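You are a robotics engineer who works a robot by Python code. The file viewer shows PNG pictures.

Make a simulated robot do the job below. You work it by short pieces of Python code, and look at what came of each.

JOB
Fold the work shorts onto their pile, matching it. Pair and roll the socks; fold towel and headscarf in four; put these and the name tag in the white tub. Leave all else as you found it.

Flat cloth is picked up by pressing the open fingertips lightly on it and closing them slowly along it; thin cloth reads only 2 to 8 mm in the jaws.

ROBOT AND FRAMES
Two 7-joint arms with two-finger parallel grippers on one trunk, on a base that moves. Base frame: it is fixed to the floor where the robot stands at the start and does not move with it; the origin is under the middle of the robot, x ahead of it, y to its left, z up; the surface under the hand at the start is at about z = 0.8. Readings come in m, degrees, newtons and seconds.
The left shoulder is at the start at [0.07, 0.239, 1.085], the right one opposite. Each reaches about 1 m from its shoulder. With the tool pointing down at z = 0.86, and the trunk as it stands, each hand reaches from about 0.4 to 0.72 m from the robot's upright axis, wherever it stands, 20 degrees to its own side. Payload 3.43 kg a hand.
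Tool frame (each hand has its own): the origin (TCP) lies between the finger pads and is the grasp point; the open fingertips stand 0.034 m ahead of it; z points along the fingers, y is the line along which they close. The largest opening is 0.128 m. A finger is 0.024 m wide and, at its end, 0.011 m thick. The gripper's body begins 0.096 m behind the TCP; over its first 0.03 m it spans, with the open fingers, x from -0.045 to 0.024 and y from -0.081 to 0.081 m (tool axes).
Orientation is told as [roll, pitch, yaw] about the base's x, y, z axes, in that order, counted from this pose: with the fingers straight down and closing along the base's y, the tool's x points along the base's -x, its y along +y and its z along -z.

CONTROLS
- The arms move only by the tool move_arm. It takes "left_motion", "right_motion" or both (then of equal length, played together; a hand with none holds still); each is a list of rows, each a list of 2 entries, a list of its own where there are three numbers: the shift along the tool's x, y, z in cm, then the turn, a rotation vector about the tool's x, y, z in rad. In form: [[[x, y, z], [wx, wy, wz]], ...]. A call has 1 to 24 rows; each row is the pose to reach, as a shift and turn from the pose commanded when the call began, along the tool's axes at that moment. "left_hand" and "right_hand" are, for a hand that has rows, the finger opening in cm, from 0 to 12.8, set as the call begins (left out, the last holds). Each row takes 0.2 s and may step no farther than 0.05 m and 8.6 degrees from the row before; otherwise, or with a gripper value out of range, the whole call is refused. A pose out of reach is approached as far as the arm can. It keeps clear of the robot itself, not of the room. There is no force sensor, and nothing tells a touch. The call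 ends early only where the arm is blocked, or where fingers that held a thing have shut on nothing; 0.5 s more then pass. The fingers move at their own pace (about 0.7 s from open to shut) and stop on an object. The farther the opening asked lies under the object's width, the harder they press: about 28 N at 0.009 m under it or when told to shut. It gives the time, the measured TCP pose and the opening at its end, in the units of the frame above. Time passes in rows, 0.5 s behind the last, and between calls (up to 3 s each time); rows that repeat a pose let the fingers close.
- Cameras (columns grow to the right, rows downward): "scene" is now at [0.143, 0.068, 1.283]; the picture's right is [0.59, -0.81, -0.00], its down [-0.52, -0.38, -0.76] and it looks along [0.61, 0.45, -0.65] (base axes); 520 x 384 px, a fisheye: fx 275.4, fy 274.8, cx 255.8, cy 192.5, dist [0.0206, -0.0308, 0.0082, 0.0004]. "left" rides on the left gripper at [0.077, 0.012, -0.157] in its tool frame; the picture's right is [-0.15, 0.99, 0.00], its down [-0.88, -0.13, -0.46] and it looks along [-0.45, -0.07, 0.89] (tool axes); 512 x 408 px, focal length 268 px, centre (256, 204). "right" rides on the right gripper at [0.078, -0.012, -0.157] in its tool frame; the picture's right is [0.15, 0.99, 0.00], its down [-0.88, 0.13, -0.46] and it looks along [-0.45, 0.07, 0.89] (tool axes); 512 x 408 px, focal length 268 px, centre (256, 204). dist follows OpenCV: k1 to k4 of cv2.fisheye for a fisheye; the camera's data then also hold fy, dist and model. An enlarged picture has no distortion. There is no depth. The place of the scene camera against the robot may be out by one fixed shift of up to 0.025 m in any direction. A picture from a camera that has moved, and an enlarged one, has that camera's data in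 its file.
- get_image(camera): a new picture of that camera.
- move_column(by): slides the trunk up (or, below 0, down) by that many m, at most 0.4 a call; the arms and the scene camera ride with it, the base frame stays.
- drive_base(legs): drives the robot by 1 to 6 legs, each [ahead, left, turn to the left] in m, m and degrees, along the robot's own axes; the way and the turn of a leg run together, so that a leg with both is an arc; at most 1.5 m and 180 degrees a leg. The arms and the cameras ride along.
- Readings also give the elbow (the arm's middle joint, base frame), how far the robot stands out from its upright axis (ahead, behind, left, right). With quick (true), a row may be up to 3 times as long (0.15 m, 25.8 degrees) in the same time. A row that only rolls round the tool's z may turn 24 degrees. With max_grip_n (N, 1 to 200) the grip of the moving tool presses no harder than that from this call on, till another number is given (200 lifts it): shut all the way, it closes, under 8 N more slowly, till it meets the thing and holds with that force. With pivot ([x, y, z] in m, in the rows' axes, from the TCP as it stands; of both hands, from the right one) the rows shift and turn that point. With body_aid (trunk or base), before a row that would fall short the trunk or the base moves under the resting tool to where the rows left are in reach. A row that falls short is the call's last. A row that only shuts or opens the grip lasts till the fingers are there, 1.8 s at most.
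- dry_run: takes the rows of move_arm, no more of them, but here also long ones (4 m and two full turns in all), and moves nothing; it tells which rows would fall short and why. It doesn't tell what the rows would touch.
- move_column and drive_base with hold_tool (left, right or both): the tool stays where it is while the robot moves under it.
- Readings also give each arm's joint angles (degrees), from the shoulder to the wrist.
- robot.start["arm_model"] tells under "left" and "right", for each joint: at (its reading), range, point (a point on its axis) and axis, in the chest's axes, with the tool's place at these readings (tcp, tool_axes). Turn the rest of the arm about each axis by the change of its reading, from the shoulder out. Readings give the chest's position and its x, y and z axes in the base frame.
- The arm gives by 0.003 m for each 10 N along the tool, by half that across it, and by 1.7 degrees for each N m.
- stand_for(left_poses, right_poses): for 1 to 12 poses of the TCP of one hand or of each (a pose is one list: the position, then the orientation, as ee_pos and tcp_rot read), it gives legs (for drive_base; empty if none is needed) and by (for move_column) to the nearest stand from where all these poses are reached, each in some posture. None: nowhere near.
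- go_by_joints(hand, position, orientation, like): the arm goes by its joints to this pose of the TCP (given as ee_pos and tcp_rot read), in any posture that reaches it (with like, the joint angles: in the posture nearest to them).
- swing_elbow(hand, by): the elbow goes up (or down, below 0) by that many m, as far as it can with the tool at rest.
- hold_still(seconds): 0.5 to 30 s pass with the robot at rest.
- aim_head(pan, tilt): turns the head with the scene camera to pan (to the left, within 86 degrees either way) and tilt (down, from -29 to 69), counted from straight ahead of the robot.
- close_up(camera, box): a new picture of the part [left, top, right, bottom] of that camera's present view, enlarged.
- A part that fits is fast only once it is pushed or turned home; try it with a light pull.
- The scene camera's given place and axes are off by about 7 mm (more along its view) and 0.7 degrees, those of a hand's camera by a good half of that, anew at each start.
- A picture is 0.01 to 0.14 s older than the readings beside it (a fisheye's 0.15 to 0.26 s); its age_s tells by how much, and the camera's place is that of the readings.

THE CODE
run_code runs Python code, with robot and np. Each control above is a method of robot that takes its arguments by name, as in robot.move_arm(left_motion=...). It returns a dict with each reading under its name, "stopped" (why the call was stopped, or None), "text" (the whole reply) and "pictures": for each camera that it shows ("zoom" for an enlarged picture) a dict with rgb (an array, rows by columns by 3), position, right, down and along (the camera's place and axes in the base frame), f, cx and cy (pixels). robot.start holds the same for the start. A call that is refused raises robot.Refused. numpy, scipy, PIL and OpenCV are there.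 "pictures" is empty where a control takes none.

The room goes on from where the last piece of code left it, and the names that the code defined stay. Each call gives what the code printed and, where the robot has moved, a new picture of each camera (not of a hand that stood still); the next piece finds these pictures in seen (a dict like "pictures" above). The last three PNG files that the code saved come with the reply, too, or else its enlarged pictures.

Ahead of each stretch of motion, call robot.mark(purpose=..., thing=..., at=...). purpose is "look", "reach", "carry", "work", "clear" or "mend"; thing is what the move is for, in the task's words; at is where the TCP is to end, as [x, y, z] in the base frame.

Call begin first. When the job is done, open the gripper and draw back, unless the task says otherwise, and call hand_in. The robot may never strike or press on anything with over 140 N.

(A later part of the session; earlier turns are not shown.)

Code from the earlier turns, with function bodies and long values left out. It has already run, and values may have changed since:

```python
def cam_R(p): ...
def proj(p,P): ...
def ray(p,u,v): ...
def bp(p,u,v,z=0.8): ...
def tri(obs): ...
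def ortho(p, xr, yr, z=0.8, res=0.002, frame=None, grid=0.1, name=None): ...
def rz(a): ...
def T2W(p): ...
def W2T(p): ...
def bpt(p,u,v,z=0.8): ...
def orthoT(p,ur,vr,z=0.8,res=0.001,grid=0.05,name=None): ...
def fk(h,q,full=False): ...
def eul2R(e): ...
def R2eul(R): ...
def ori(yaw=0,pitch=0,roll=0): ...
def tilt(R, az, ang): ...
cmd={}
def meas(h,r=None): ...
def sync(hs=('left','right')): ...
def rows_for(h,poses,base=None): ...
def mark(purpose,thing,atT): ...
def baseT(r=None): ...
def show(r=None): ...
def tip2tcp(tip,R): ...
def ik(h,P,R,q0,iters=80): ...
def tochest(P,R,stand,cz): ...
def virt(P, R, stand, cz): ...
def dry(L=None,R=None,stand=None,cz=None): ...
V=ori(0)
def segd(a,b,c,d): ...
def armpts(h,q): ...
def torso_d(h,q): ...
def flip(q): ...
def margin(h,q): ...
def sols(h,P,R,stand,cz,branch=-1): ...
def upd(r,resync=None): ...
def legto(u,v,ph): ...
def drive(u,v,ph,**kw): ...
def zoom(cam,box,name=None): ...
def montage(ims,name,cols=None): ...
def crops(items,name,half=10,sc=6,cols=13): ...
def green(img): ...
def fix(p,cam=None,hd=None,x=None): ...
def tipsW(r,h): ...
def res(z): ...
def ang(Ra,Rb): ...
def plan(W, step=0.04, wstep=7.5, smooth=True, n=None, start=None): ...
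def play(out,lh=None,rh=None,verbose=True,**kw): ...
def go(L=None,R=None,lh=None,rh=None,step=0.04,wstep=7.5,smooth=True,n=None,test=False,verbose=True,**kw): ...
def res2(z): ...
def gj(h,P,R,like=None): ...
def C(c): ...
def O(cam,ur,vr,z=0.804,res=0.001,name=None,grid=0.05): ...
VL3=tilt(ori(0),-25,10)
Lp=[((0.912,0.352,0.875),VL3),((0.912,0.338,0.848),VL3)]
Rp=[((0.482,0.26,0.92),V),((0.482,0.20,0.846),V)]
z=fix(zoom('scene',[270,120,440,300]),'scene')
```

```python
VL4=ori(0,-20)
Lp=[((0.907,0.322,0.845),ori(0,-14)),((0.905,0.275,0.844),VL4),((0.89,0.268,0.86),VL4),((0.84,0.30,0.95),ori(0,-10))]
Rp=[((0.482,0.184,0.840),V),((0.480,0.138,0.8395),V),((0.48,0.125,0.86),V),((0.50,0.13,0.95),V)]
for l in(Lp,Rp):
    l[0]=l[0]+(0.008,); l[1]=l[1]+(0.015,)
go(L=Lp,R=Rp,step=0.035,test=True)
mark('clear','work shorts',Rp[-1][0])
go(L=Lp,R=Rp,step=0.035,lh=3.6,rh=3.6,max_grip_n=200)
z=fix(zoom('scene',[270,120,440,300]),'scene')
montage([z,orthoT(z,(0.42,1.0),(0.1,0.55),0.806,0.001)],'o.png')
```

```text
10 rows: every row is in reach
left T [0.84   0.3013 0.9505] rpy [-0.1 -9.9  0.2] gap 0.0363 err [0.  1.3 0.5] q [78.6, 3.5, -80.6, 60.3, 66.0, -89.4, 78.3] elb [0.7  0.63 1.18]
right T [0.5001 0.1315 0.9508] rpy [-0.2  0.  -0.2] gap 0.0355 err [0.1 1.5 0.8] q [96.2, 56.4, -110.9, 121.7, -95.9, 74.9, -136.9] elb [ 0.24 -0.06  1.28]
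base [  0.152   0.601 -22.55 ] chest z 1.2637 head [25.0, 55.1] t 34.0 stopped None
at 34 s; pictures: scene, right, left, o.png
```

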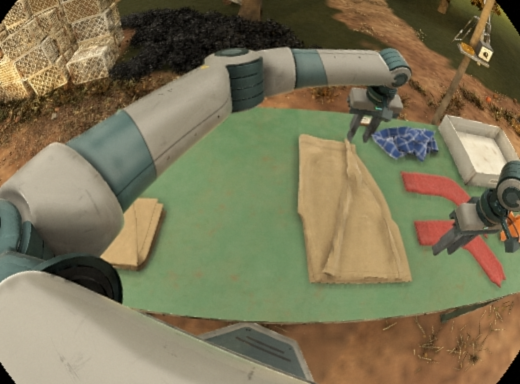

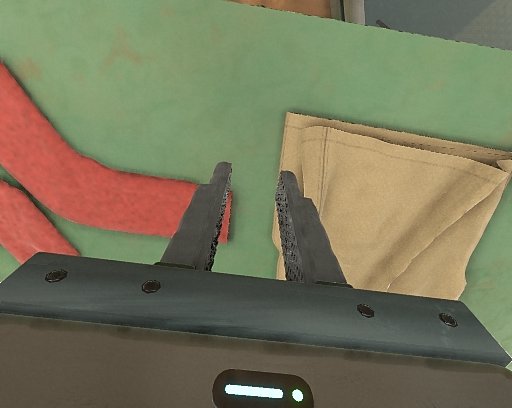

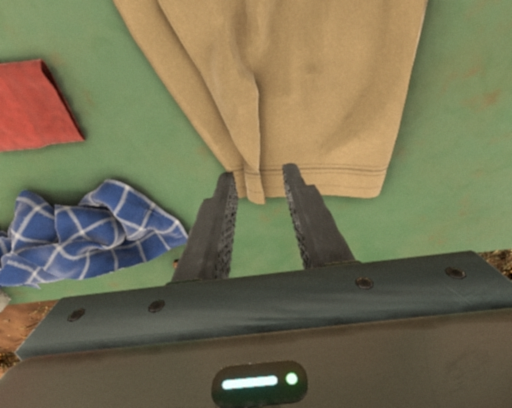

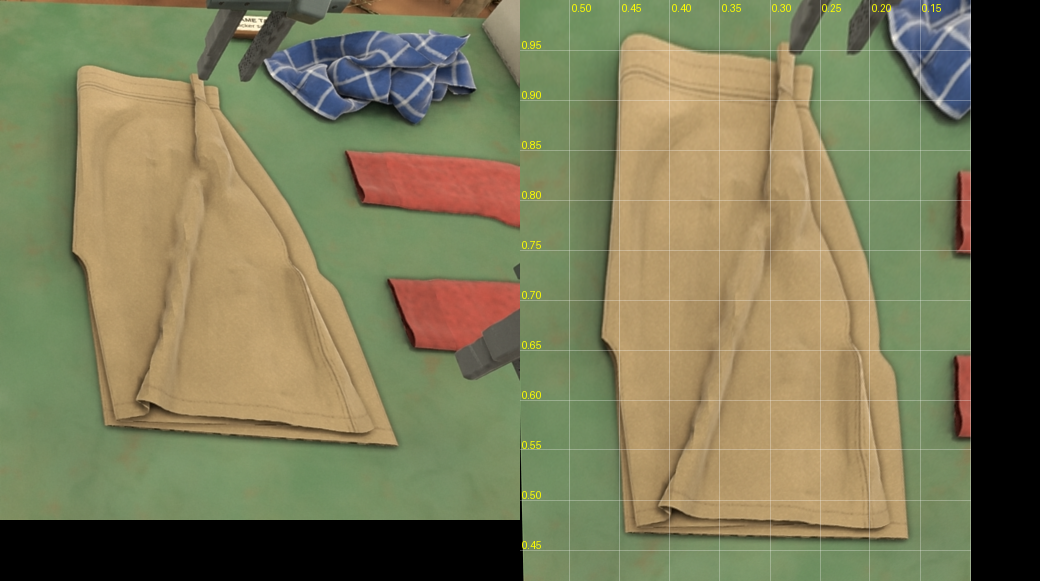

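```python
mark('reach','work shorts',(0.75,0.32,0.95))
drive(0.02,0.335,0)
upd(robot.aim_head(pan=0,tilt=52)); sync(); show()
z=fix(zoom('scene',[170,110,350,290]),'scene')
montage([z,orthoT(z,(0.42,1.0),(0.1,0.55),0.806,0.001)],'o.png')
```

```text
left T [0.7711 0.3242 0.9503] rpy [-0.1 -9.9 22.9] gap 0.0363 err [0. 0. 0.] q [78.6, 3.7, -80.6, 60.5, 66.0, -89.4, 78.2] elb [0.51 0.57 1.18]
right T [0.5235 0.034  0.9508] rpy [-0.2  0.  22.6] gap 0.0355 err [0. 0. 0.] q [96.2, 56.4, -110.8, 121.7, -95.9, 74.9, -136.9] elb [ 0.35 -0.25  1.28]
base [0.018 0.329 0.35 ] chest z 1.2637 head [0.0, 52.0] t 37.5 stopped None
at 38 s; pictures: scene, right, left, o.png
```

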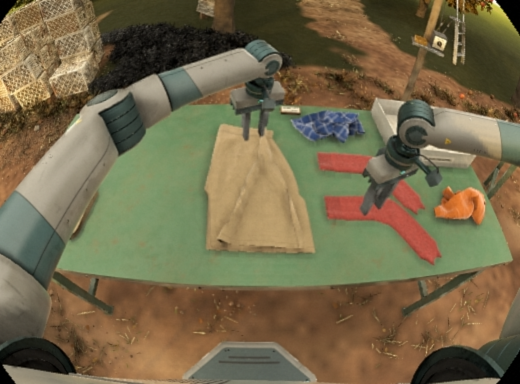

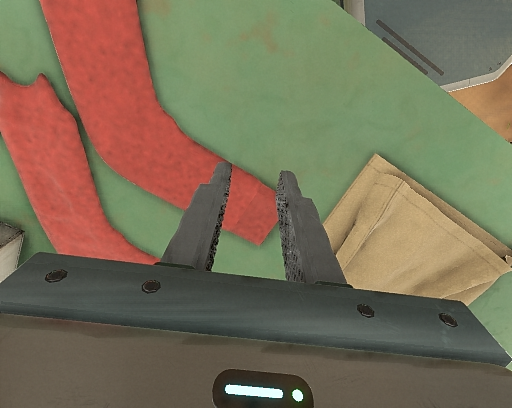

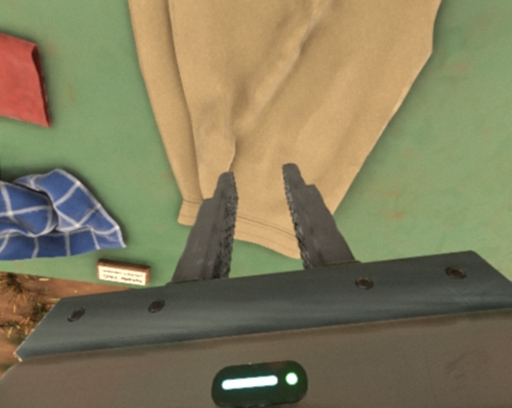

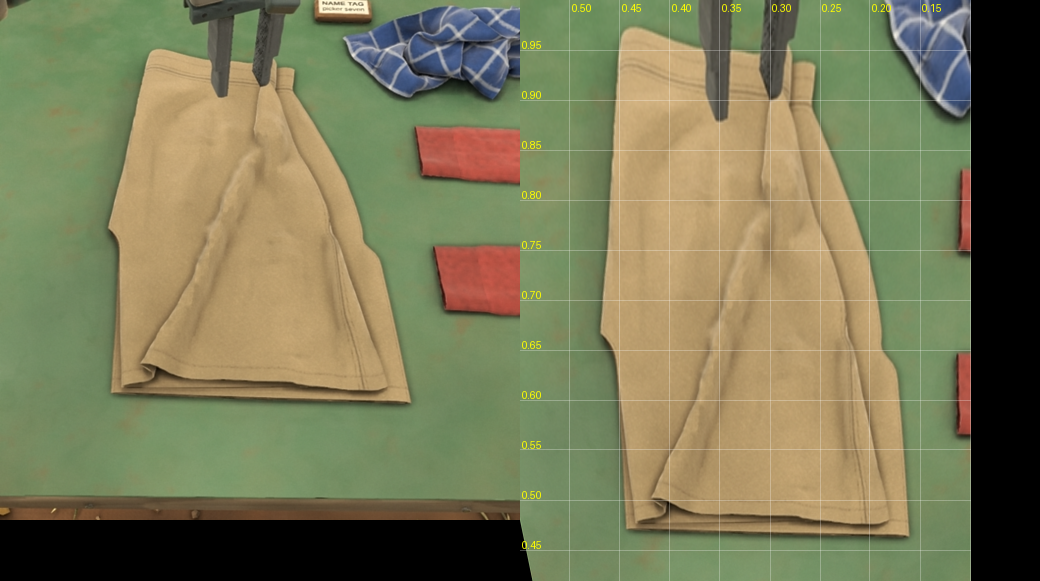

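```python
def at(tip,R,low=True):
    # TCP pose that puts the middle of the fingertips at tip
    return (tip2tcp(tip,R),R)
YL=ori(-90); YR=ori(-90,18)
La=[at((0.70,0.42,0.88),ori(-60)),at((0.674,0.433,0.825),YL),at((0.674,0.433,0.803),YL)+(0.008,)]
Ra=[at((0.62,0.22,0.89),ori(-60,10)),at((0.668,0.295,0.835),YR),at((0.668,0.30,0.822),YR)+(0.008,)]
go(L=La,R=Ra,test=True)
TL=tilt(YL,0,30); TL2=tilt(YL,0,55)
print(dry([(w[0],w[1]) for w in La]+[at((0.70,0.433,1.10),TL),at((0.79,0.433,1.08),TL),at((0.62,0.433,0.92),tilt(YL,0,42)),at((0.51,0.433,0.835),TL2)],
 [(w[0],w[1]) for w in Ra]+[at((0.666,0.235,0.803),YL),at((0.70,0.235,1.10),TL),at((0.79,0.235,1.08),TL),at((0.62,0.235,0.92),tilt(YL,0,42)),at((0.51,0.235,0.835),TL2)]))
```

```text
19 rows: every row is in reach
Traceback (most recent call last):
  File "code29", line 10, in <module>
    print(dry([(w[0],w[1]) for w in La]+[at((0.70,0.433,1.10),TL),at((0.79,0.433,1.08),TL),at((0.62,0.433,0.92),tilt(YL,0,42)),at((0.51,0.433,0.835),TL2)],
          ~~~^^^^^^^^^^^^^^^^^^^^^^^^^^^^^^^^^^^^^^^^^^^^^^^^^^^^^^^^^^^^^^^^^^^^^^^^^^^^^^^^^^^^^^^^^^^^^^^^^^^^^^^^^^^^^^^^^^^^^^^^^^^^^^^^^^^^^^^^^^^^^^
  File "code6", line 62, in dry
    return robot.dry_run(**kw)['text']
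           ~~~~~~~~~~~~~^^^^^^
Refused: give rows for one hand, or as many for the one as for the other
at 38 s; pictures: scene
```

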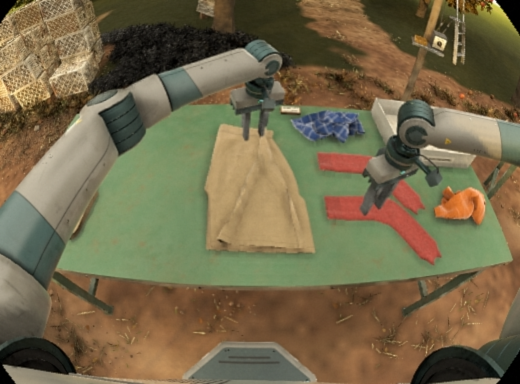

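```python
print(dry([(w[0],w[1]) for w in La]+[at((0.674,0.433,0.803),YL),at((0.70,0.433,1.10),TL),at((0.79,0.433,1.08),TL),at((0.62,0.433,0.92),tilt(YL,0,42)),at((0.51,0.433,0.835),TL2)],
 [(w[0],w[1]) for w in Ra]+[at((0.666,0.235,0.803),YL),at((0.70,0.235,1.10),TL),at((0.79,0.235,1.08),TL),at((0.62,0.235,0.92),tilt(YL,0,42)),at((0.51,0.235,0.835),TL2)]))
```

```text
right hand would fall short: row 8 (row 8: joint 3, 5 at its end (1 is at the shoulder); short by 0.02 m and 2.0 degrees; another posture of the arm reaches the last pose; with body_aid the robot looks for a place from which the rows are in reach)
at 38 s; pictures: scene
```

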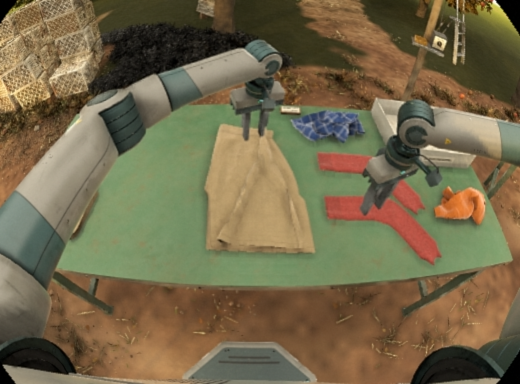

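```python
mark('reach','work shorts',La[-1][0])
go(L=La,lh=7.5)
YR=ori(90,-12)
Pp,_=at((0.668,0.27,0.90),YR)
for q in sols('right',Pp,YR,baseT(),1.2637): print(q.round(),margin('right',q).round())
mark('reach','work shorts',Pp)
try:
    gj('right',Pp,YR,like=[72,30,-72,85,75,-78,-35]); show()
except robot.Refused as e: print('refused',e)
```

```text
left T [0.674  0.4331 0.8392] rpy [  0.    0.2 -90. ] gap 0.0754 err [-0.   0.1  2.2] q [71.9, 22.1, -89.6, 81.2, 74.0, -81.3, -29.9] elb [0.48 0.7  1.14]
right T [0.5232 0.0346 0.9511] rpy [-0.2 -0.1 22.6] gap 0.0355 err [-0.3  0.6  0.3] q [96.1, 56.4, -110.9, 121.6, -95.9, 74.9, -136.9] elb [ 0.35 -0.24  1.28]
base [0.018 0.329 0.35 ] chest z 1.2641 head [0.0, 52.0] t 41.5 stopped None
[  58.   19.  -53.   87.   64. -101.  -36.] 14.0
[ 68.  24. -71.  87.  76. -88. -31.] 27.0
[  50.   11.  -37.   87.   50. -112.  -43.] 3.0
[ 77.  26. -85.  87.  84. -78. -29.] 37.0
[ 60.  20. -57.  87.  67. -98. -35.] 17.0
[ 67.  23. -68.  87.  74. -90. -32.] 25.0
left T [0.6741 0.4334 0.839 ] rpy [  0.    0.2 -90. ] gap 0.0754 err [0.1 0.4 2. ] q [72.0, 22.1, -89.5, 81.4, 74.0, -81.4, -29.8] elb [0.48 0.71 1.14]
right T [0.6682 0.2626 0.9327] rpy [  0.  -12.2  90.2] gap 0.0355 err [ 0.2 -0.3 -0.6] q [73.5, 26.5, -79.2, 89.5, 80.8, -82.3, -28.9] elb [ 0.47 -0.07  1.16]
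base [0.018 0.329 0.35 ] chest z 1.2636 head [0.0, 52.0] t 48.5 stopped None
at 48 s; pictures: scene, right, left
```

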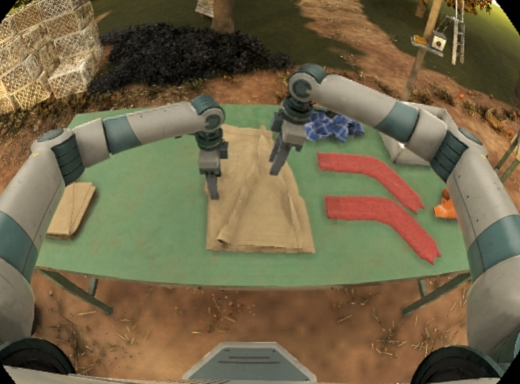

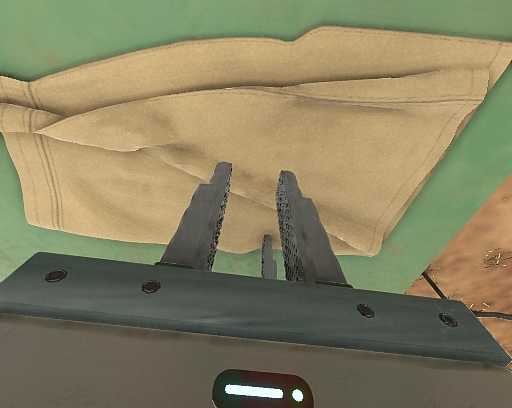

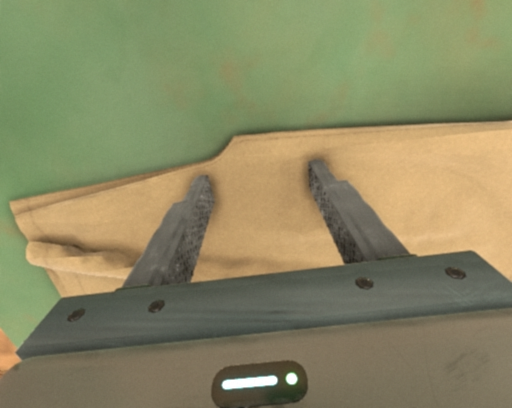

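```python
YR0=ori(90)
Ra=[at((0.668,0.288,0.83),ori(90,-10)),at((0.668,0.288,0.8075),ori(90,-8))+(0.01,),at((0.666,0.24,0.8055),ori(90,-2))+(0.012,),at((0.666,0.234,0.803),YR0)+(0.006,)]
mark('work','work shorts',Ra[-1][0])
go(R=Ra,rh=7.5,smooth=False)
z=fix(zoom('scene',[170,110,350,290]),'scene')
montage([z,orthoT(z,(0.42,1.0),(0.1,0.55),0.806,0.001)],'o.png')
```

```text
left T [0.6741 0.4336 0.839 ] rpy [  0.    0.1 -90. ] gap 0.0754 err [0.1 0.6 2. ] q [72.0, 22.1, -89.5, 81.4, 74.0, -81.3, -29.8] elb [0.48 0.71 1.14]
right T [0.6664 0.2356 0.8389] rpy [ 0.   0.  90.3] gap 0.0745 err [0.4 1.6 1.9] q [70.1, 23.0, -86.9, 83.5, 72.2, -83.2, -28.9] elb [ 0.47 -0.04  1.13]
base [0.018 0.329 0.35 ] chest z 1.2632 head [0.0, 52.0] t 50.9 stopped None
at 51 s; pictures: scene, right, o.png
```

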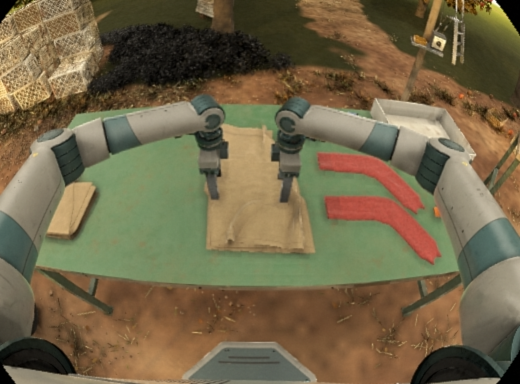

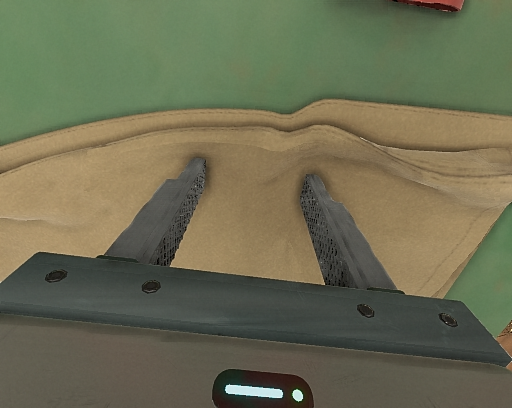

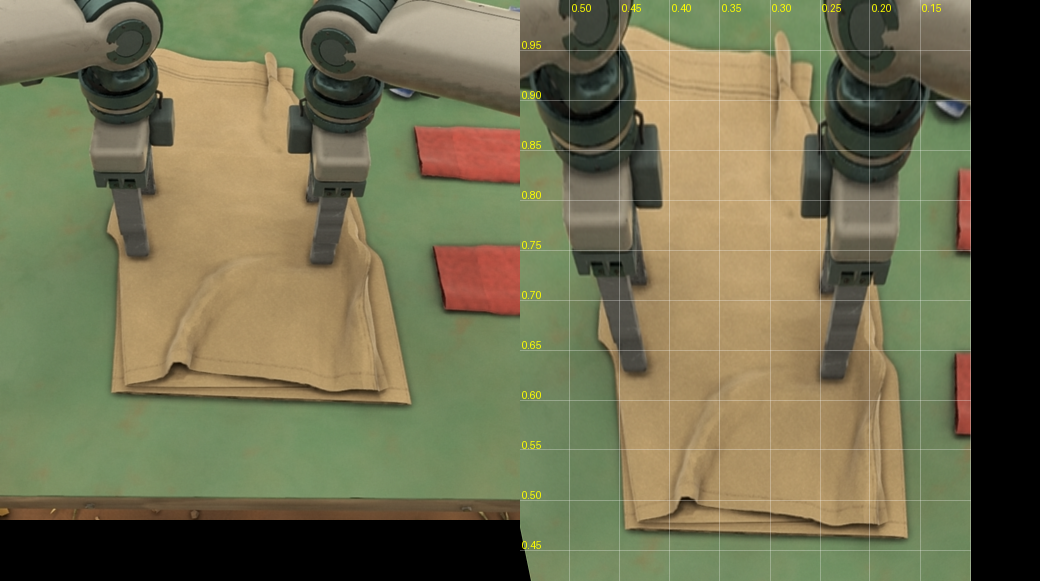

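```python
mark('work','work shorts',cmd['left'][0])
go(L=[cmd['left']],R=[cmd['right']],lh=0,rh=0,n=5,max_grip_n=30)
montage([zoom('left',[190,110,330,220]),zoom('right',[190,100,330,210]),zoom('scene',[180,150,330,270])],'z1.png')
```

```text
left T [0.6741 0.4321 0.8407] rpy [  0.2  -0.2 -90. ] gap 0.0084 err [ 0.1 -0.9  3.7] q [72.0, 22.2, -89.3, 81.7, 74.0, -81.2, -29.8] elb [0.48 0.71 1.14]
right T [0.6664 0.2339 0.8389] rpy [-0.2 -0.2 89.8] gap 0.0128 err [ 0.4 -0.1  1.9] q [70.0, 23.2, -86.8, 83.8, 71.9, -83.1, -28.5] elb [ 0.47 -0.04  1.13]
base [0.018 0.329 0.35 ] chest z 1.2632 head [0.0, 52.0] t 53.6 stopped None
at 54 s; pictures: scene, right, left, z1.png
```

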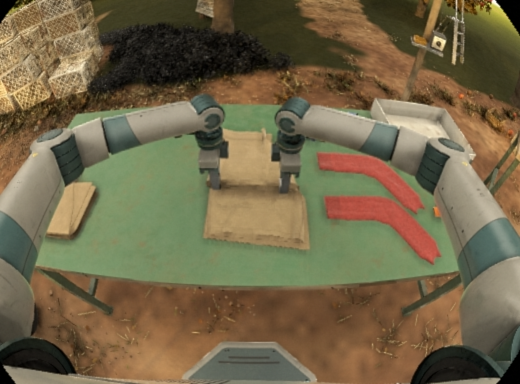

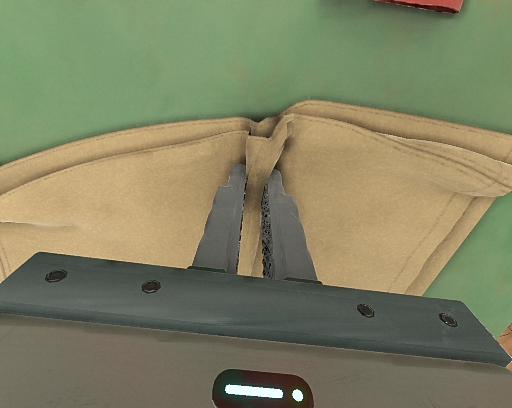

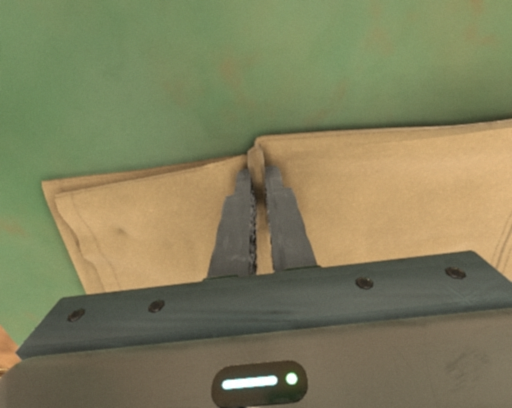

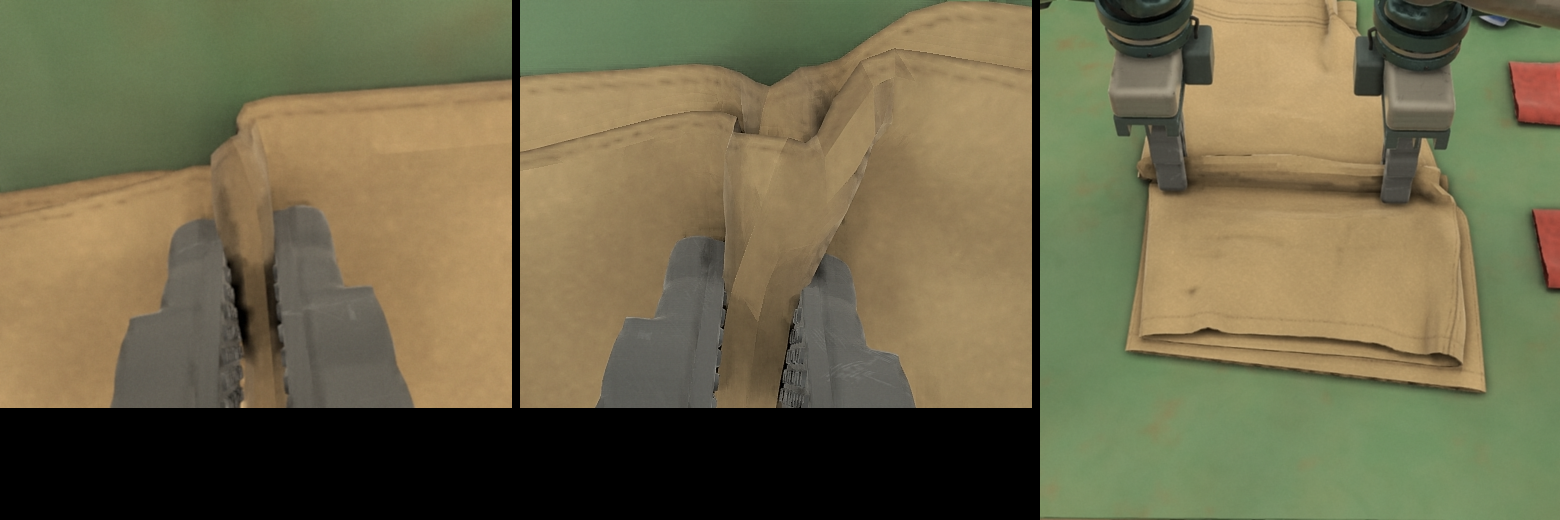

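```python
Lp=[at((0.674,0.433,0.90),YL)]; Rp=[at((0.667,0.234,0.90),YR0)]
mark('carry','work shorts',Lp[-1][0])
go(L=Lp,R=Rp,step=0.016,max_grip_n=200)
montage([zoom('left',[150,80,370,250]),zoom('right',[150,70,370,240]),zoom('scene',[180,130,330,260])],'z1.png')
```

```text
left T [0.6738 0.4337 0.9343] rpy [ -0.1   0.  -90. ] gap 0.0084 err [-0.2  0.7  0.3] q [78.8, 24.0, -86.2, 87.1, 79.6, -88.5, -27.3] elb [0.48 0.72 1.19]
right T [0.6669 0.2341 0.9337] rpy [ 0.  -0.2 90. ] gap 0.0124 err [-0.1  0.1 -0.3] q [77.1, 24.7, -83.9, 89.1, 78.2, -90.1, -26.0] elb [ 0.48 -0.06  1.18]
base [0.018 0.329 0.35 ] chest z 1.2637 head [0.0, 52.0] t 56.2 stopped None
at 56 s; pictures: scene, right, left, z1.png
```

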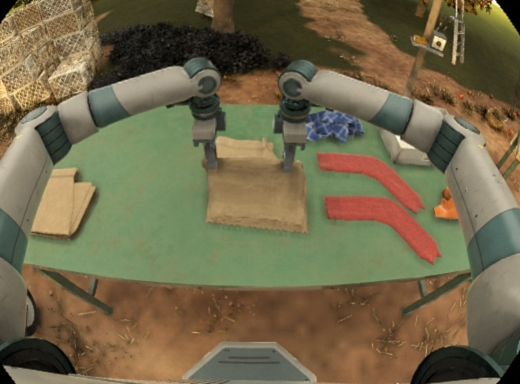

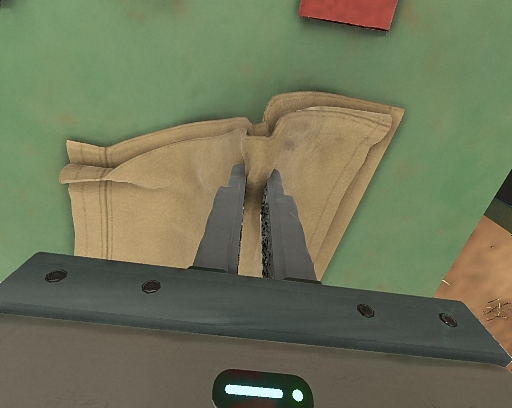

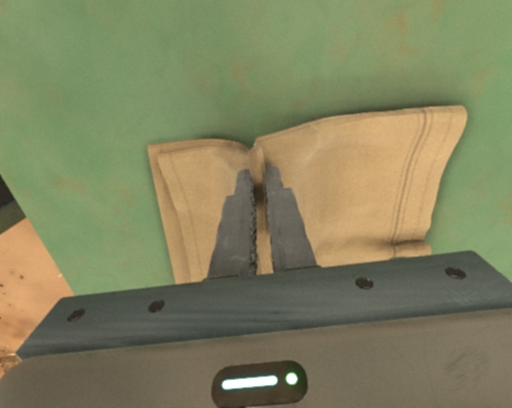

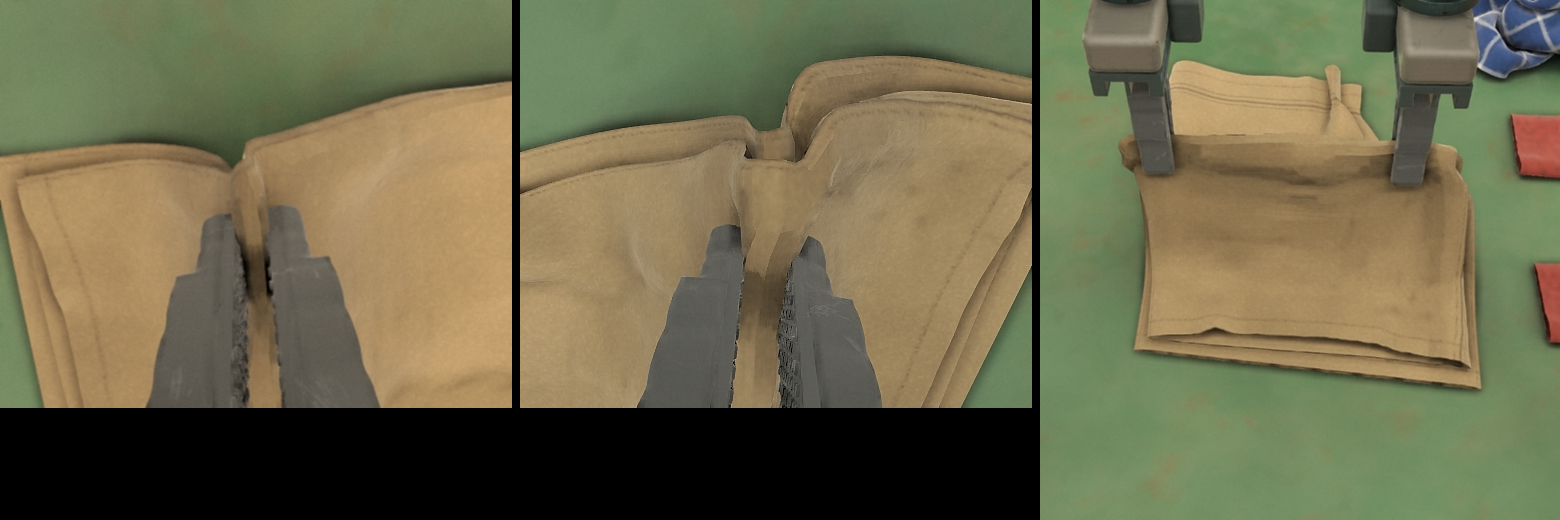

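```python
TL=tilt(YL,0,18); TR=tilt(YR0,0,18)
Lp=[at((0.69,0.433,1.03),tilt(YL,0,5)),at((0.765,0.433,1.105),TL)]; Rp=[at((0.686,0.234,1.03),tilt(YR0,0,5)),at((0.763,0.234,1.105),TR)]
mark('carry','work shorts',Lp[-1][0])
go(L=Lp,R=Rp,step=0.025)
```

```text
left T [0.754  0.434  1.1376] rpy [ 17.8   0.  -90.2] gap 0.0082 err [-0.5  1.   0.3] q [94.6, 23.1, -81.6, 85.2, 77.4, -91.9, -29.5] elb [0.49 0.71 1.3 ]
right T [0.753  0.2345 1.1373] rpy [-17.9  -0.1  89.8] gap 0.0097 err [ 0.6  0.5 -0. ] q [92.7, 23.2, -78.5, 85.9, 75.3, -94.1, -28.8] elb [ 0.5  -0.04  1.29]
base [0.018 0.329 0.35 ] chest z 1.2648 head [0.0, 52.0] t 59.0 stopped None
at 59 s; pictures: scene, right, left
```

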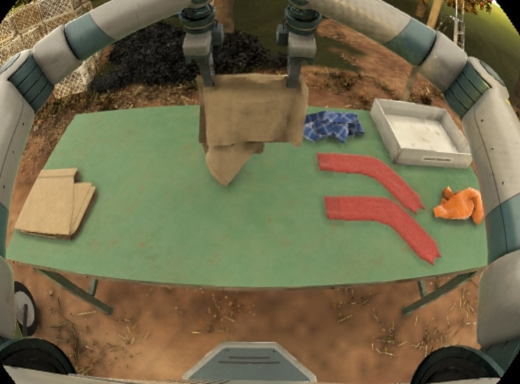

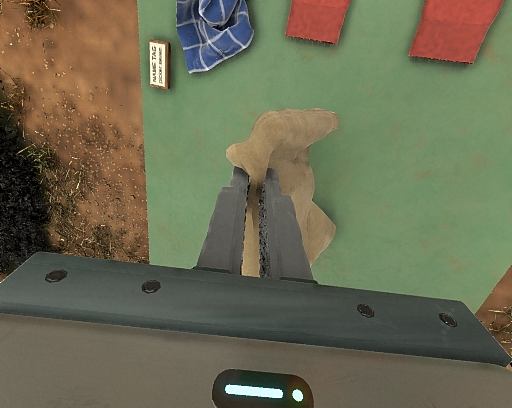

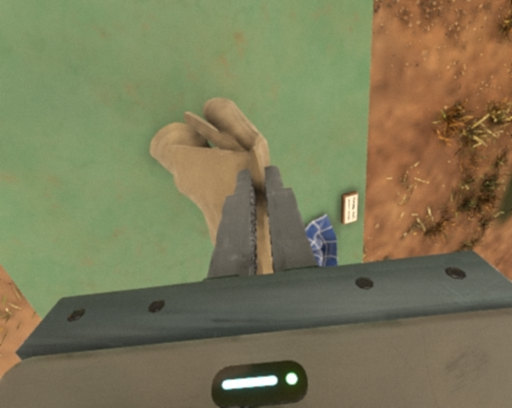

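```python
montage([zoom('scene',[180,60,320,200]),zoom('left',[130,80,300,260]),zoom('right',[200,90,370,270])],'z1.png')
```

```text
at 62 s; pictures: z1.png
```

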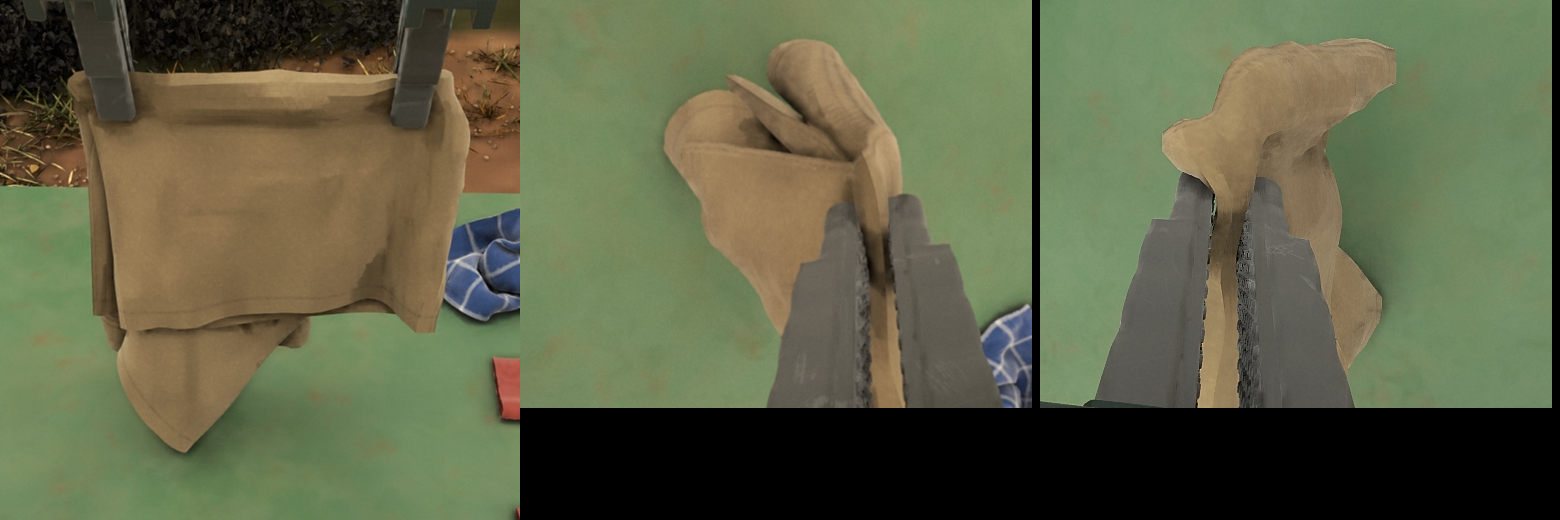

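```python
pts=[((0.76,0.66,1.12),18),((0.70,0.58,1.0),20),((0.58,0.48,0.88),28),((0.51,0.46,0.835),35)]
Lp=[at(p,tilt(YL,0,t)) for p,t in pts]; Rp=[at((p[0],p[1]-0.199,p[2]),tilt(YR0,0,t)) for p,t in pts]
go(L=Lp,R=Rp,step=0.035,test=True)
```

```text
26 rows: every row is in reach
at 64 s; pictures: scene
```

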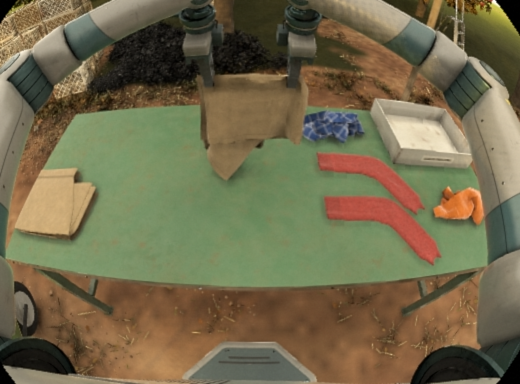

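```python
print('floor thing',bpt(C('scene'),27,305,0.1).round(2),bpt(C('scene'),30,333,0.0).round(2),'leg foot',bpt(C('scene'),110,313,0).round(2))
zb=zoom('scene',[0,250,130,370])
mark('mend','work shorts',Lp[-1][0])
go(L=Lp,R=Rp,step=0.039)
montage([zb,zoom('scene',[90,110,330,290])],'z1.png')
```

```text
floor thing [0.32 1.69 0.1 ] [0.15 1.71 0.  ] leg foot [0.41 1.12 0.  ]
left T [0.4902 0.4587 0.8636] rpy [ 35.    0.1 -89.8] gap 0.008 err [-0.3 -1.3  0.7] q [60.5, 34.7, -100.1, 136.9, 19.5, -98.4, 11.6] elb [0.41 0.79 1.08]
right T [0.4904 0.2597 0.8636] rpy [-34.8   0.1  90.2] gap 0.009 err [-0.1 -1.3  0.7] q [65.9, 25.5, -105.6, 133.6, 23.7, -100.2, 19.8] elb [ 0.45 -0.06  1.09]
base [0.018 0.329 0.35 ] chest z 1.2638 head [0.0, 52.0] t 71.3 stopped None
at 71 s; pictures: scene, right, left, z1.png
```

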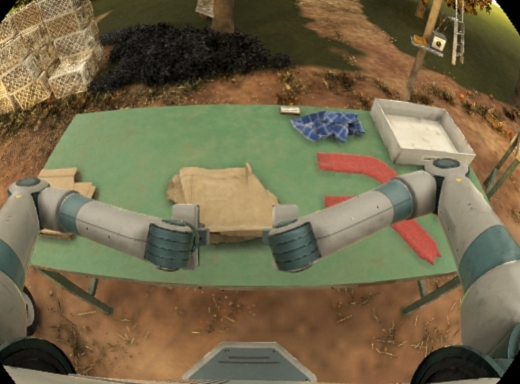

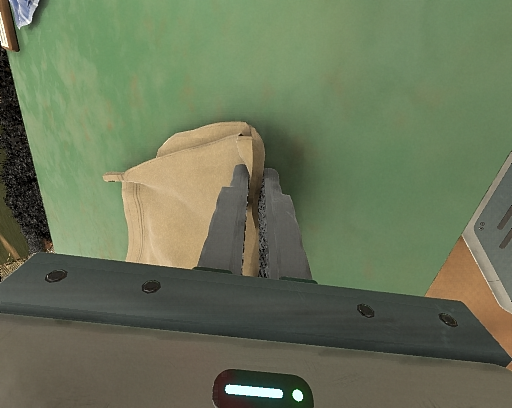

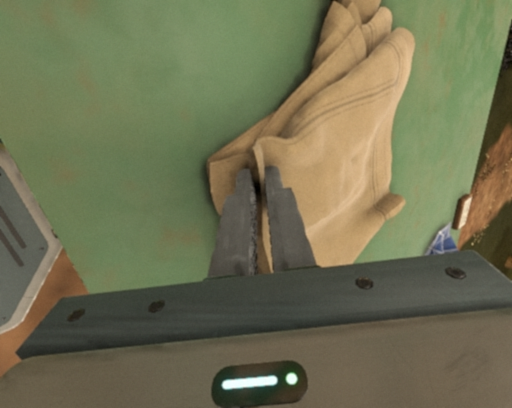

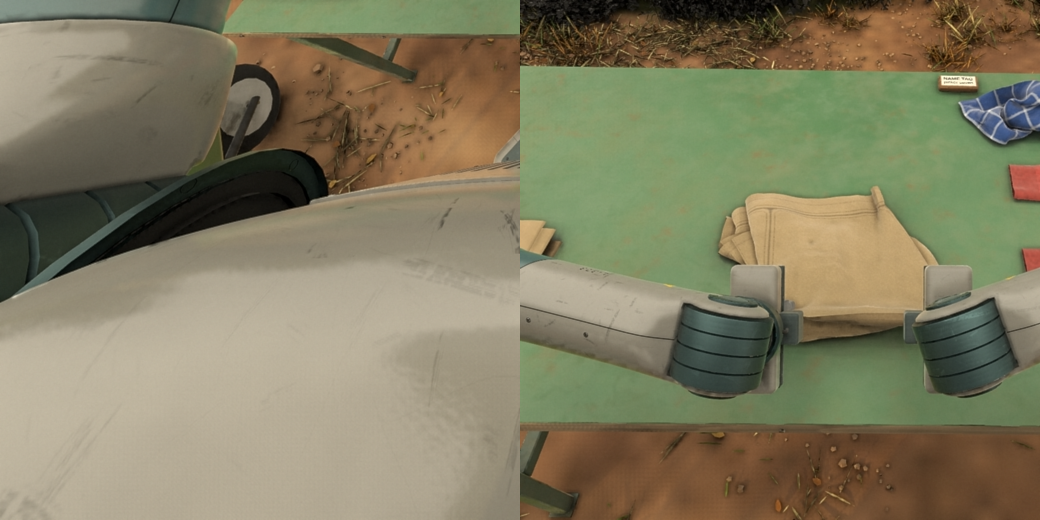

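```python
Lp=[at((0.485,0.46,0.875),tilt(YL,0,33)),at((0.58,0.62,1.0),ori(-60,-5))]; Rp=[at((0.485,0.261,0.875),tilt(YR0,0,33)),at((0.66,0.20,0.97),ori(50,-5))]
mark('mend','work shorts',Lp[-1][0])
go(L=Lp,R=Rp,lh=4,rh=4)
z=fix(zoom('scene',[150,140,300,270]),'scene')
montage([z,orthoT(z,(0.42,0.87),(0.15,0.65),0.812,0.0009)],'o.png')
```

```text
left T [0.5788 0.6226 1.0329] rpy [ -0.1  -5.1 -60. ] gap 0.0399 err [ 0.3  0.  -1. ] q [78.5, 54.5, -73.3, 113.6, 86.8, -94.1, -2.3] elb [0.36 0.9  1.22]
right T [0.6587 0.1987 1.0034] rpy [-0.1 -4.9 50.2] gap 0.0401 err [ 0.6  1.  -0.5] q [80.7, 32.2, -79.7, 97.7, 81.3, -91.4, 14.3] elb [ 0.47 -0.11  1.21]
base [0.018 0.329 0.35 ] chest z 1.2634 head [0.0, 52.0] t 74.8 stopped None
at 75 s; pictures: scene, right, left, o.png
```

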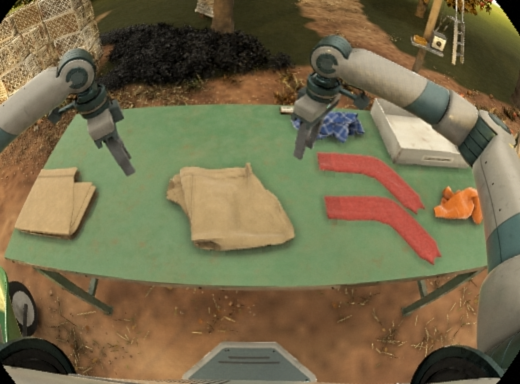

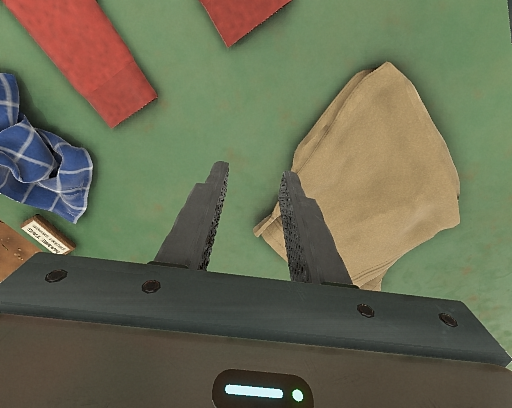

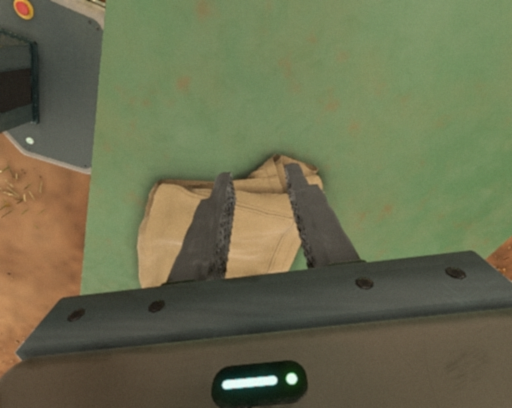

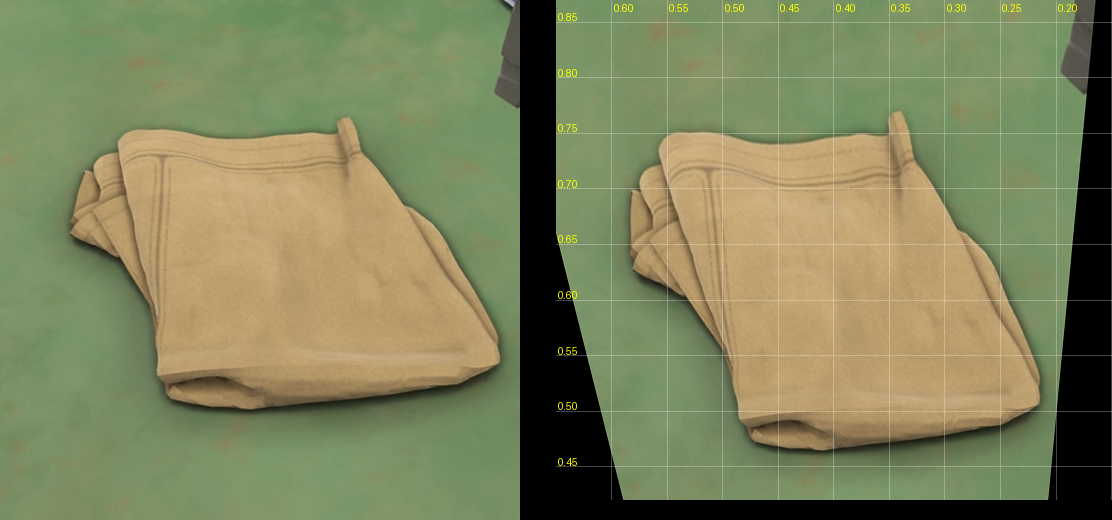

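```python
Za=fix(zoom('scene',[158,158,218,218]),'scene'); Zb=fix(zoom('left',[225,140,335,230]),'left'); Zc=fix(zoom('right',[235,185,315,265]),'right')
Zd=fix(zoom('scene',[225,150,275,200]),'scene')
montage([Za,Zb,Zc,Zd],'z1.png',2)
```

```text
at 75 s; pictures: z1.png
```

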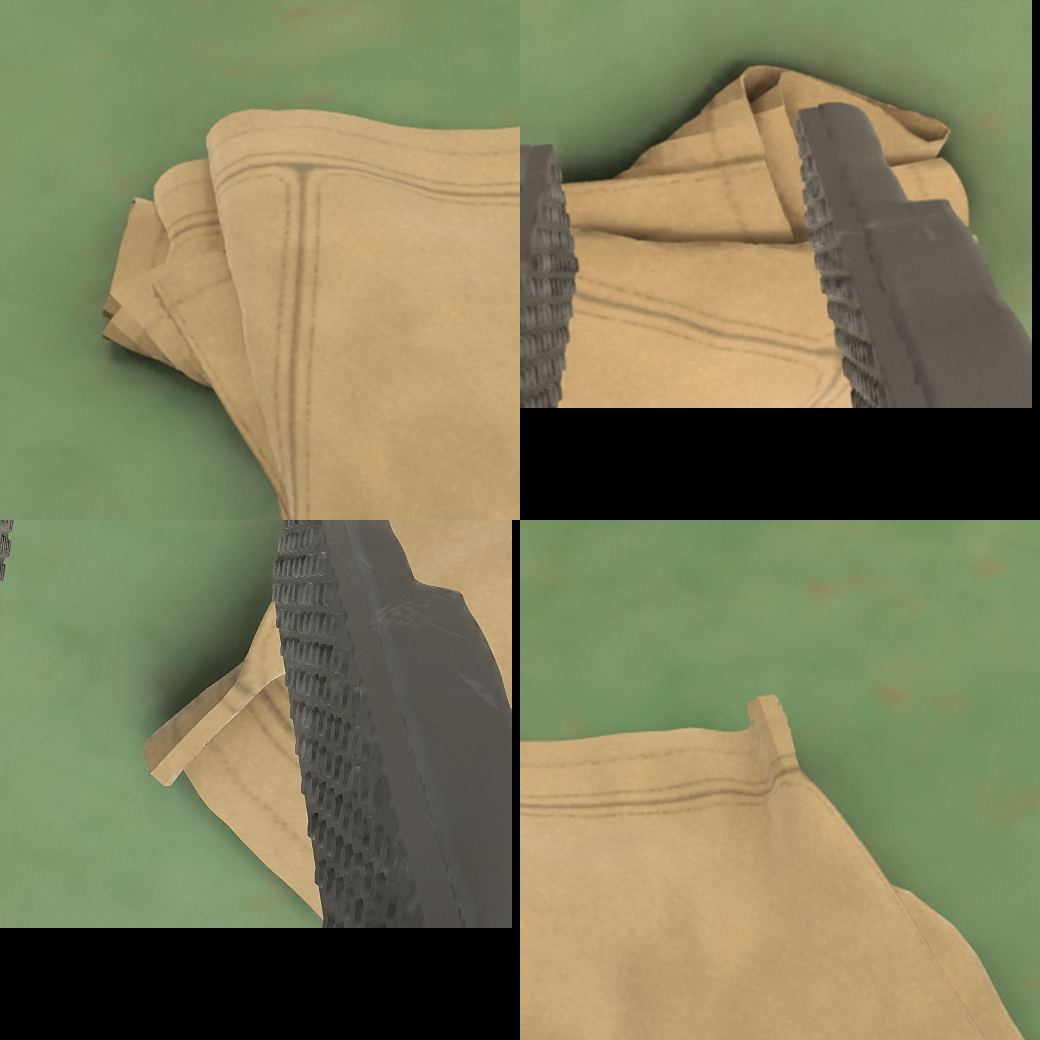

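```python
def triT(obs):
    X,e=tri(obs); return W2T(X).round(4),[list(x) for x in e]
print(triT([(Zd,240,180),(Zc,165,265)]),triT([(Zd,256,176),(Zc,152,250)]),triT([(Zd,272,250),(Zc,238,170)]))
print(triT([(Za,303,174),(Zb,320,355)]),triT([(Za,135,200),(Zb,428,130)]))
```

```text
(array([0.7477, 0.3451, 0.8317]), [[np.float64(0.7), np.float64(1.2)], [np.float64(-0.5), np.float64(1.8)]]) (array([0.748 , 0.3378, 0.8331]), [[np.float64(1.4), np.float64(2.6)], [np.float64(-1.2), np.float64(4.0)]]) (array([0.7139, 0.3306, 0.8245]), [[np.float64(1.0), np.float64(1.5)], [np.float64(-0.6), np.float64(2.5)]])
(array([0.6922, 0.5051, 0.8377]), [[np.float64(0.2), np.float64(-0.5)], [np.float64(-0.4), np.float64(-0.6)]]) (array([0.6997, 0.5836, 0.8081]), [[np.float64(-1.5), np.float64(2.9)], [np.float64(2.4), np.float64(3.3)]])
at 75 s; pictures: none, as the robot has not moved
```

```python
G=ori(16)
Rp=[at((0.725,0.325,0.865),G),at((0.728,0.335,0.809),G)+(0.02,)]
mark('mend','work shorts',Rp[-1][0])
go(R=Rp,rh=4,verbose=False)
go(R=[cmd['right']],rh=0,n=1,max_grip_n=30)
```

```text
left T [0.5788 0.6229 1.0327] rpy [ -0.1  -5.1 -60. ] gap 0.0399 err [ 0.3  0.4 -1.2] q [78.5, 54.4, -73.3, 113.7, 86.8, -94.1, -2.2] elb [0.36 0.9  1.22]
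right T [0.7282 0.3356 0.8438] rpy [-0.1  0.1 16. ] gap 0.0032 err [0.2 0.6 0.8] q [71.4, 5.5, -84.1, 58.4, 71.9, -83.6, 37.2] elb [0.5  0.09 1.13]
base [0.018 0.329 0.35 ] chest z 1.2638 head [0.0, 52.0] t 78.3 stopped None
at 78 s; pictures: scene, right
```

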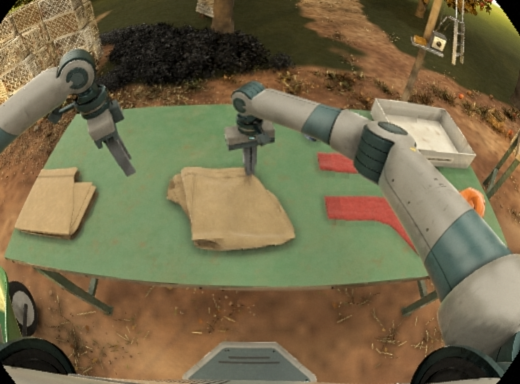

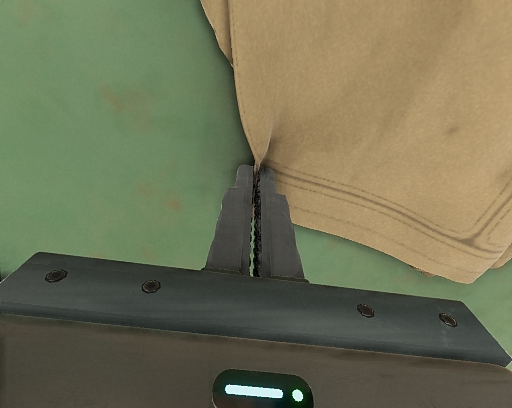

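```python
H1=tilt(ori(0),40,55)
Rp=[at((0.70,0.40,1.0),tilt(ori(10),40,15)),at((0.66,0.44,1.28),H1)]
Lp=[(cmd['left'][0]+[-0.02,0.06,0.0],cmd['left'][1]),at((0.56,0.72,1.02),ori(-80,-20))]
go(L=Lp,R=Rp,test=True)
mark('mend','work shorts',Rp[-1][0])
go(L=Lp,R=Rp,step=0.035)
```

```text
12 rows: every row is in reach
left T [0.5569 0.732  1.0516] rpy [  0.2 -20.  -79.9] gap 0.0399 err [-1.   0.5 -0.3] q [74.1, 72.2, -68.2, 108.1, 101.4, -83.4, -45.3] elb [0.24 0.97 1.23]
right T [0.6388 0.4224 1.2997] rpy [ 42.4 -38.7 -15.6] gap 0.0032 err [0.1 0.3 0.2] q [91.6, 17.7, -62.6, 114.2, 58.0, -82.3, 92.7] elb [ 0.51 -0.01  1.29]
base [0.018 0.329 0.35 ] chest z 1.2637 head [0.0, 52.0] t 82.6 stopped None
at 83 s; pictures: scene, right, left
```

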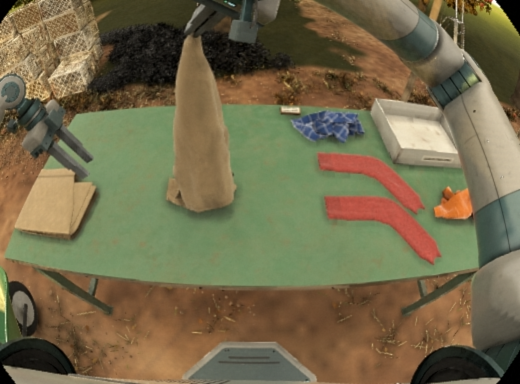

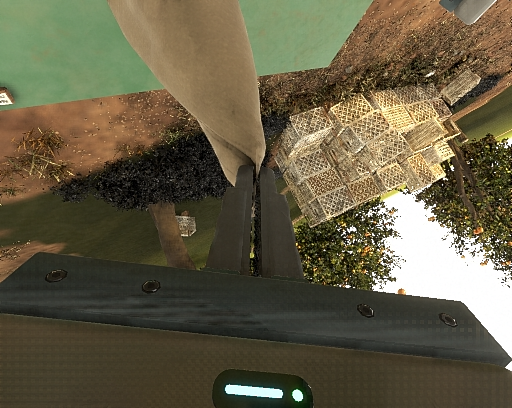

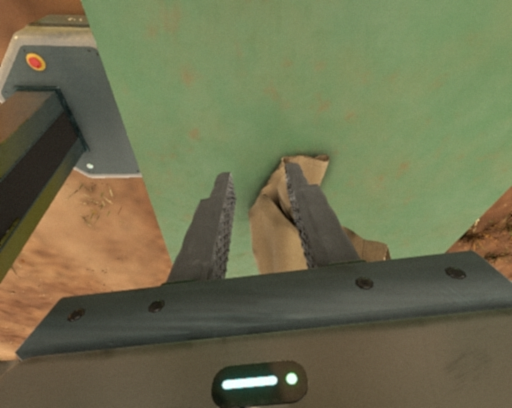

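```python
Lp=[at((0.74,0.66,0.98),ori(-95,-58))]
go(L=Lp,test=True)
mark('mend','work shorts',Lp[-1][0])
go(L=Lp)
montage([zoom('left',[130,0,380,250]),zoom('scene',[140,90,270,220])],'z1.png')
```

```text
6 rows: every row is in reach
left T [0.7425 0.6892 0.9978] rpy [  0.4 -58.3 -95.4] gap 0.0399 err [-0.   0.4 -0.2] q [70.3, 38.6, -61.7, 35.3, 125.8, -97.8, -99.8] elb [0.43 0.82 1.16]
right T [0.6378 0.4222 1.2995] rpy [ 42.4 -38.7 -15.6] gap 0.0032 err [-0.9  0.1 -0. ] q [91.7, 17.7, -62.6, 114.6, 57.9, -82.6, 93.0] elb [ 0.51 -0.01  1.29]
base [0.018 0.329 0.35 ] chest z 1.2635 head [0.0, 52.0] t 87.8 stopped None
at 88 s; pictures: scene, left, z1.png
```

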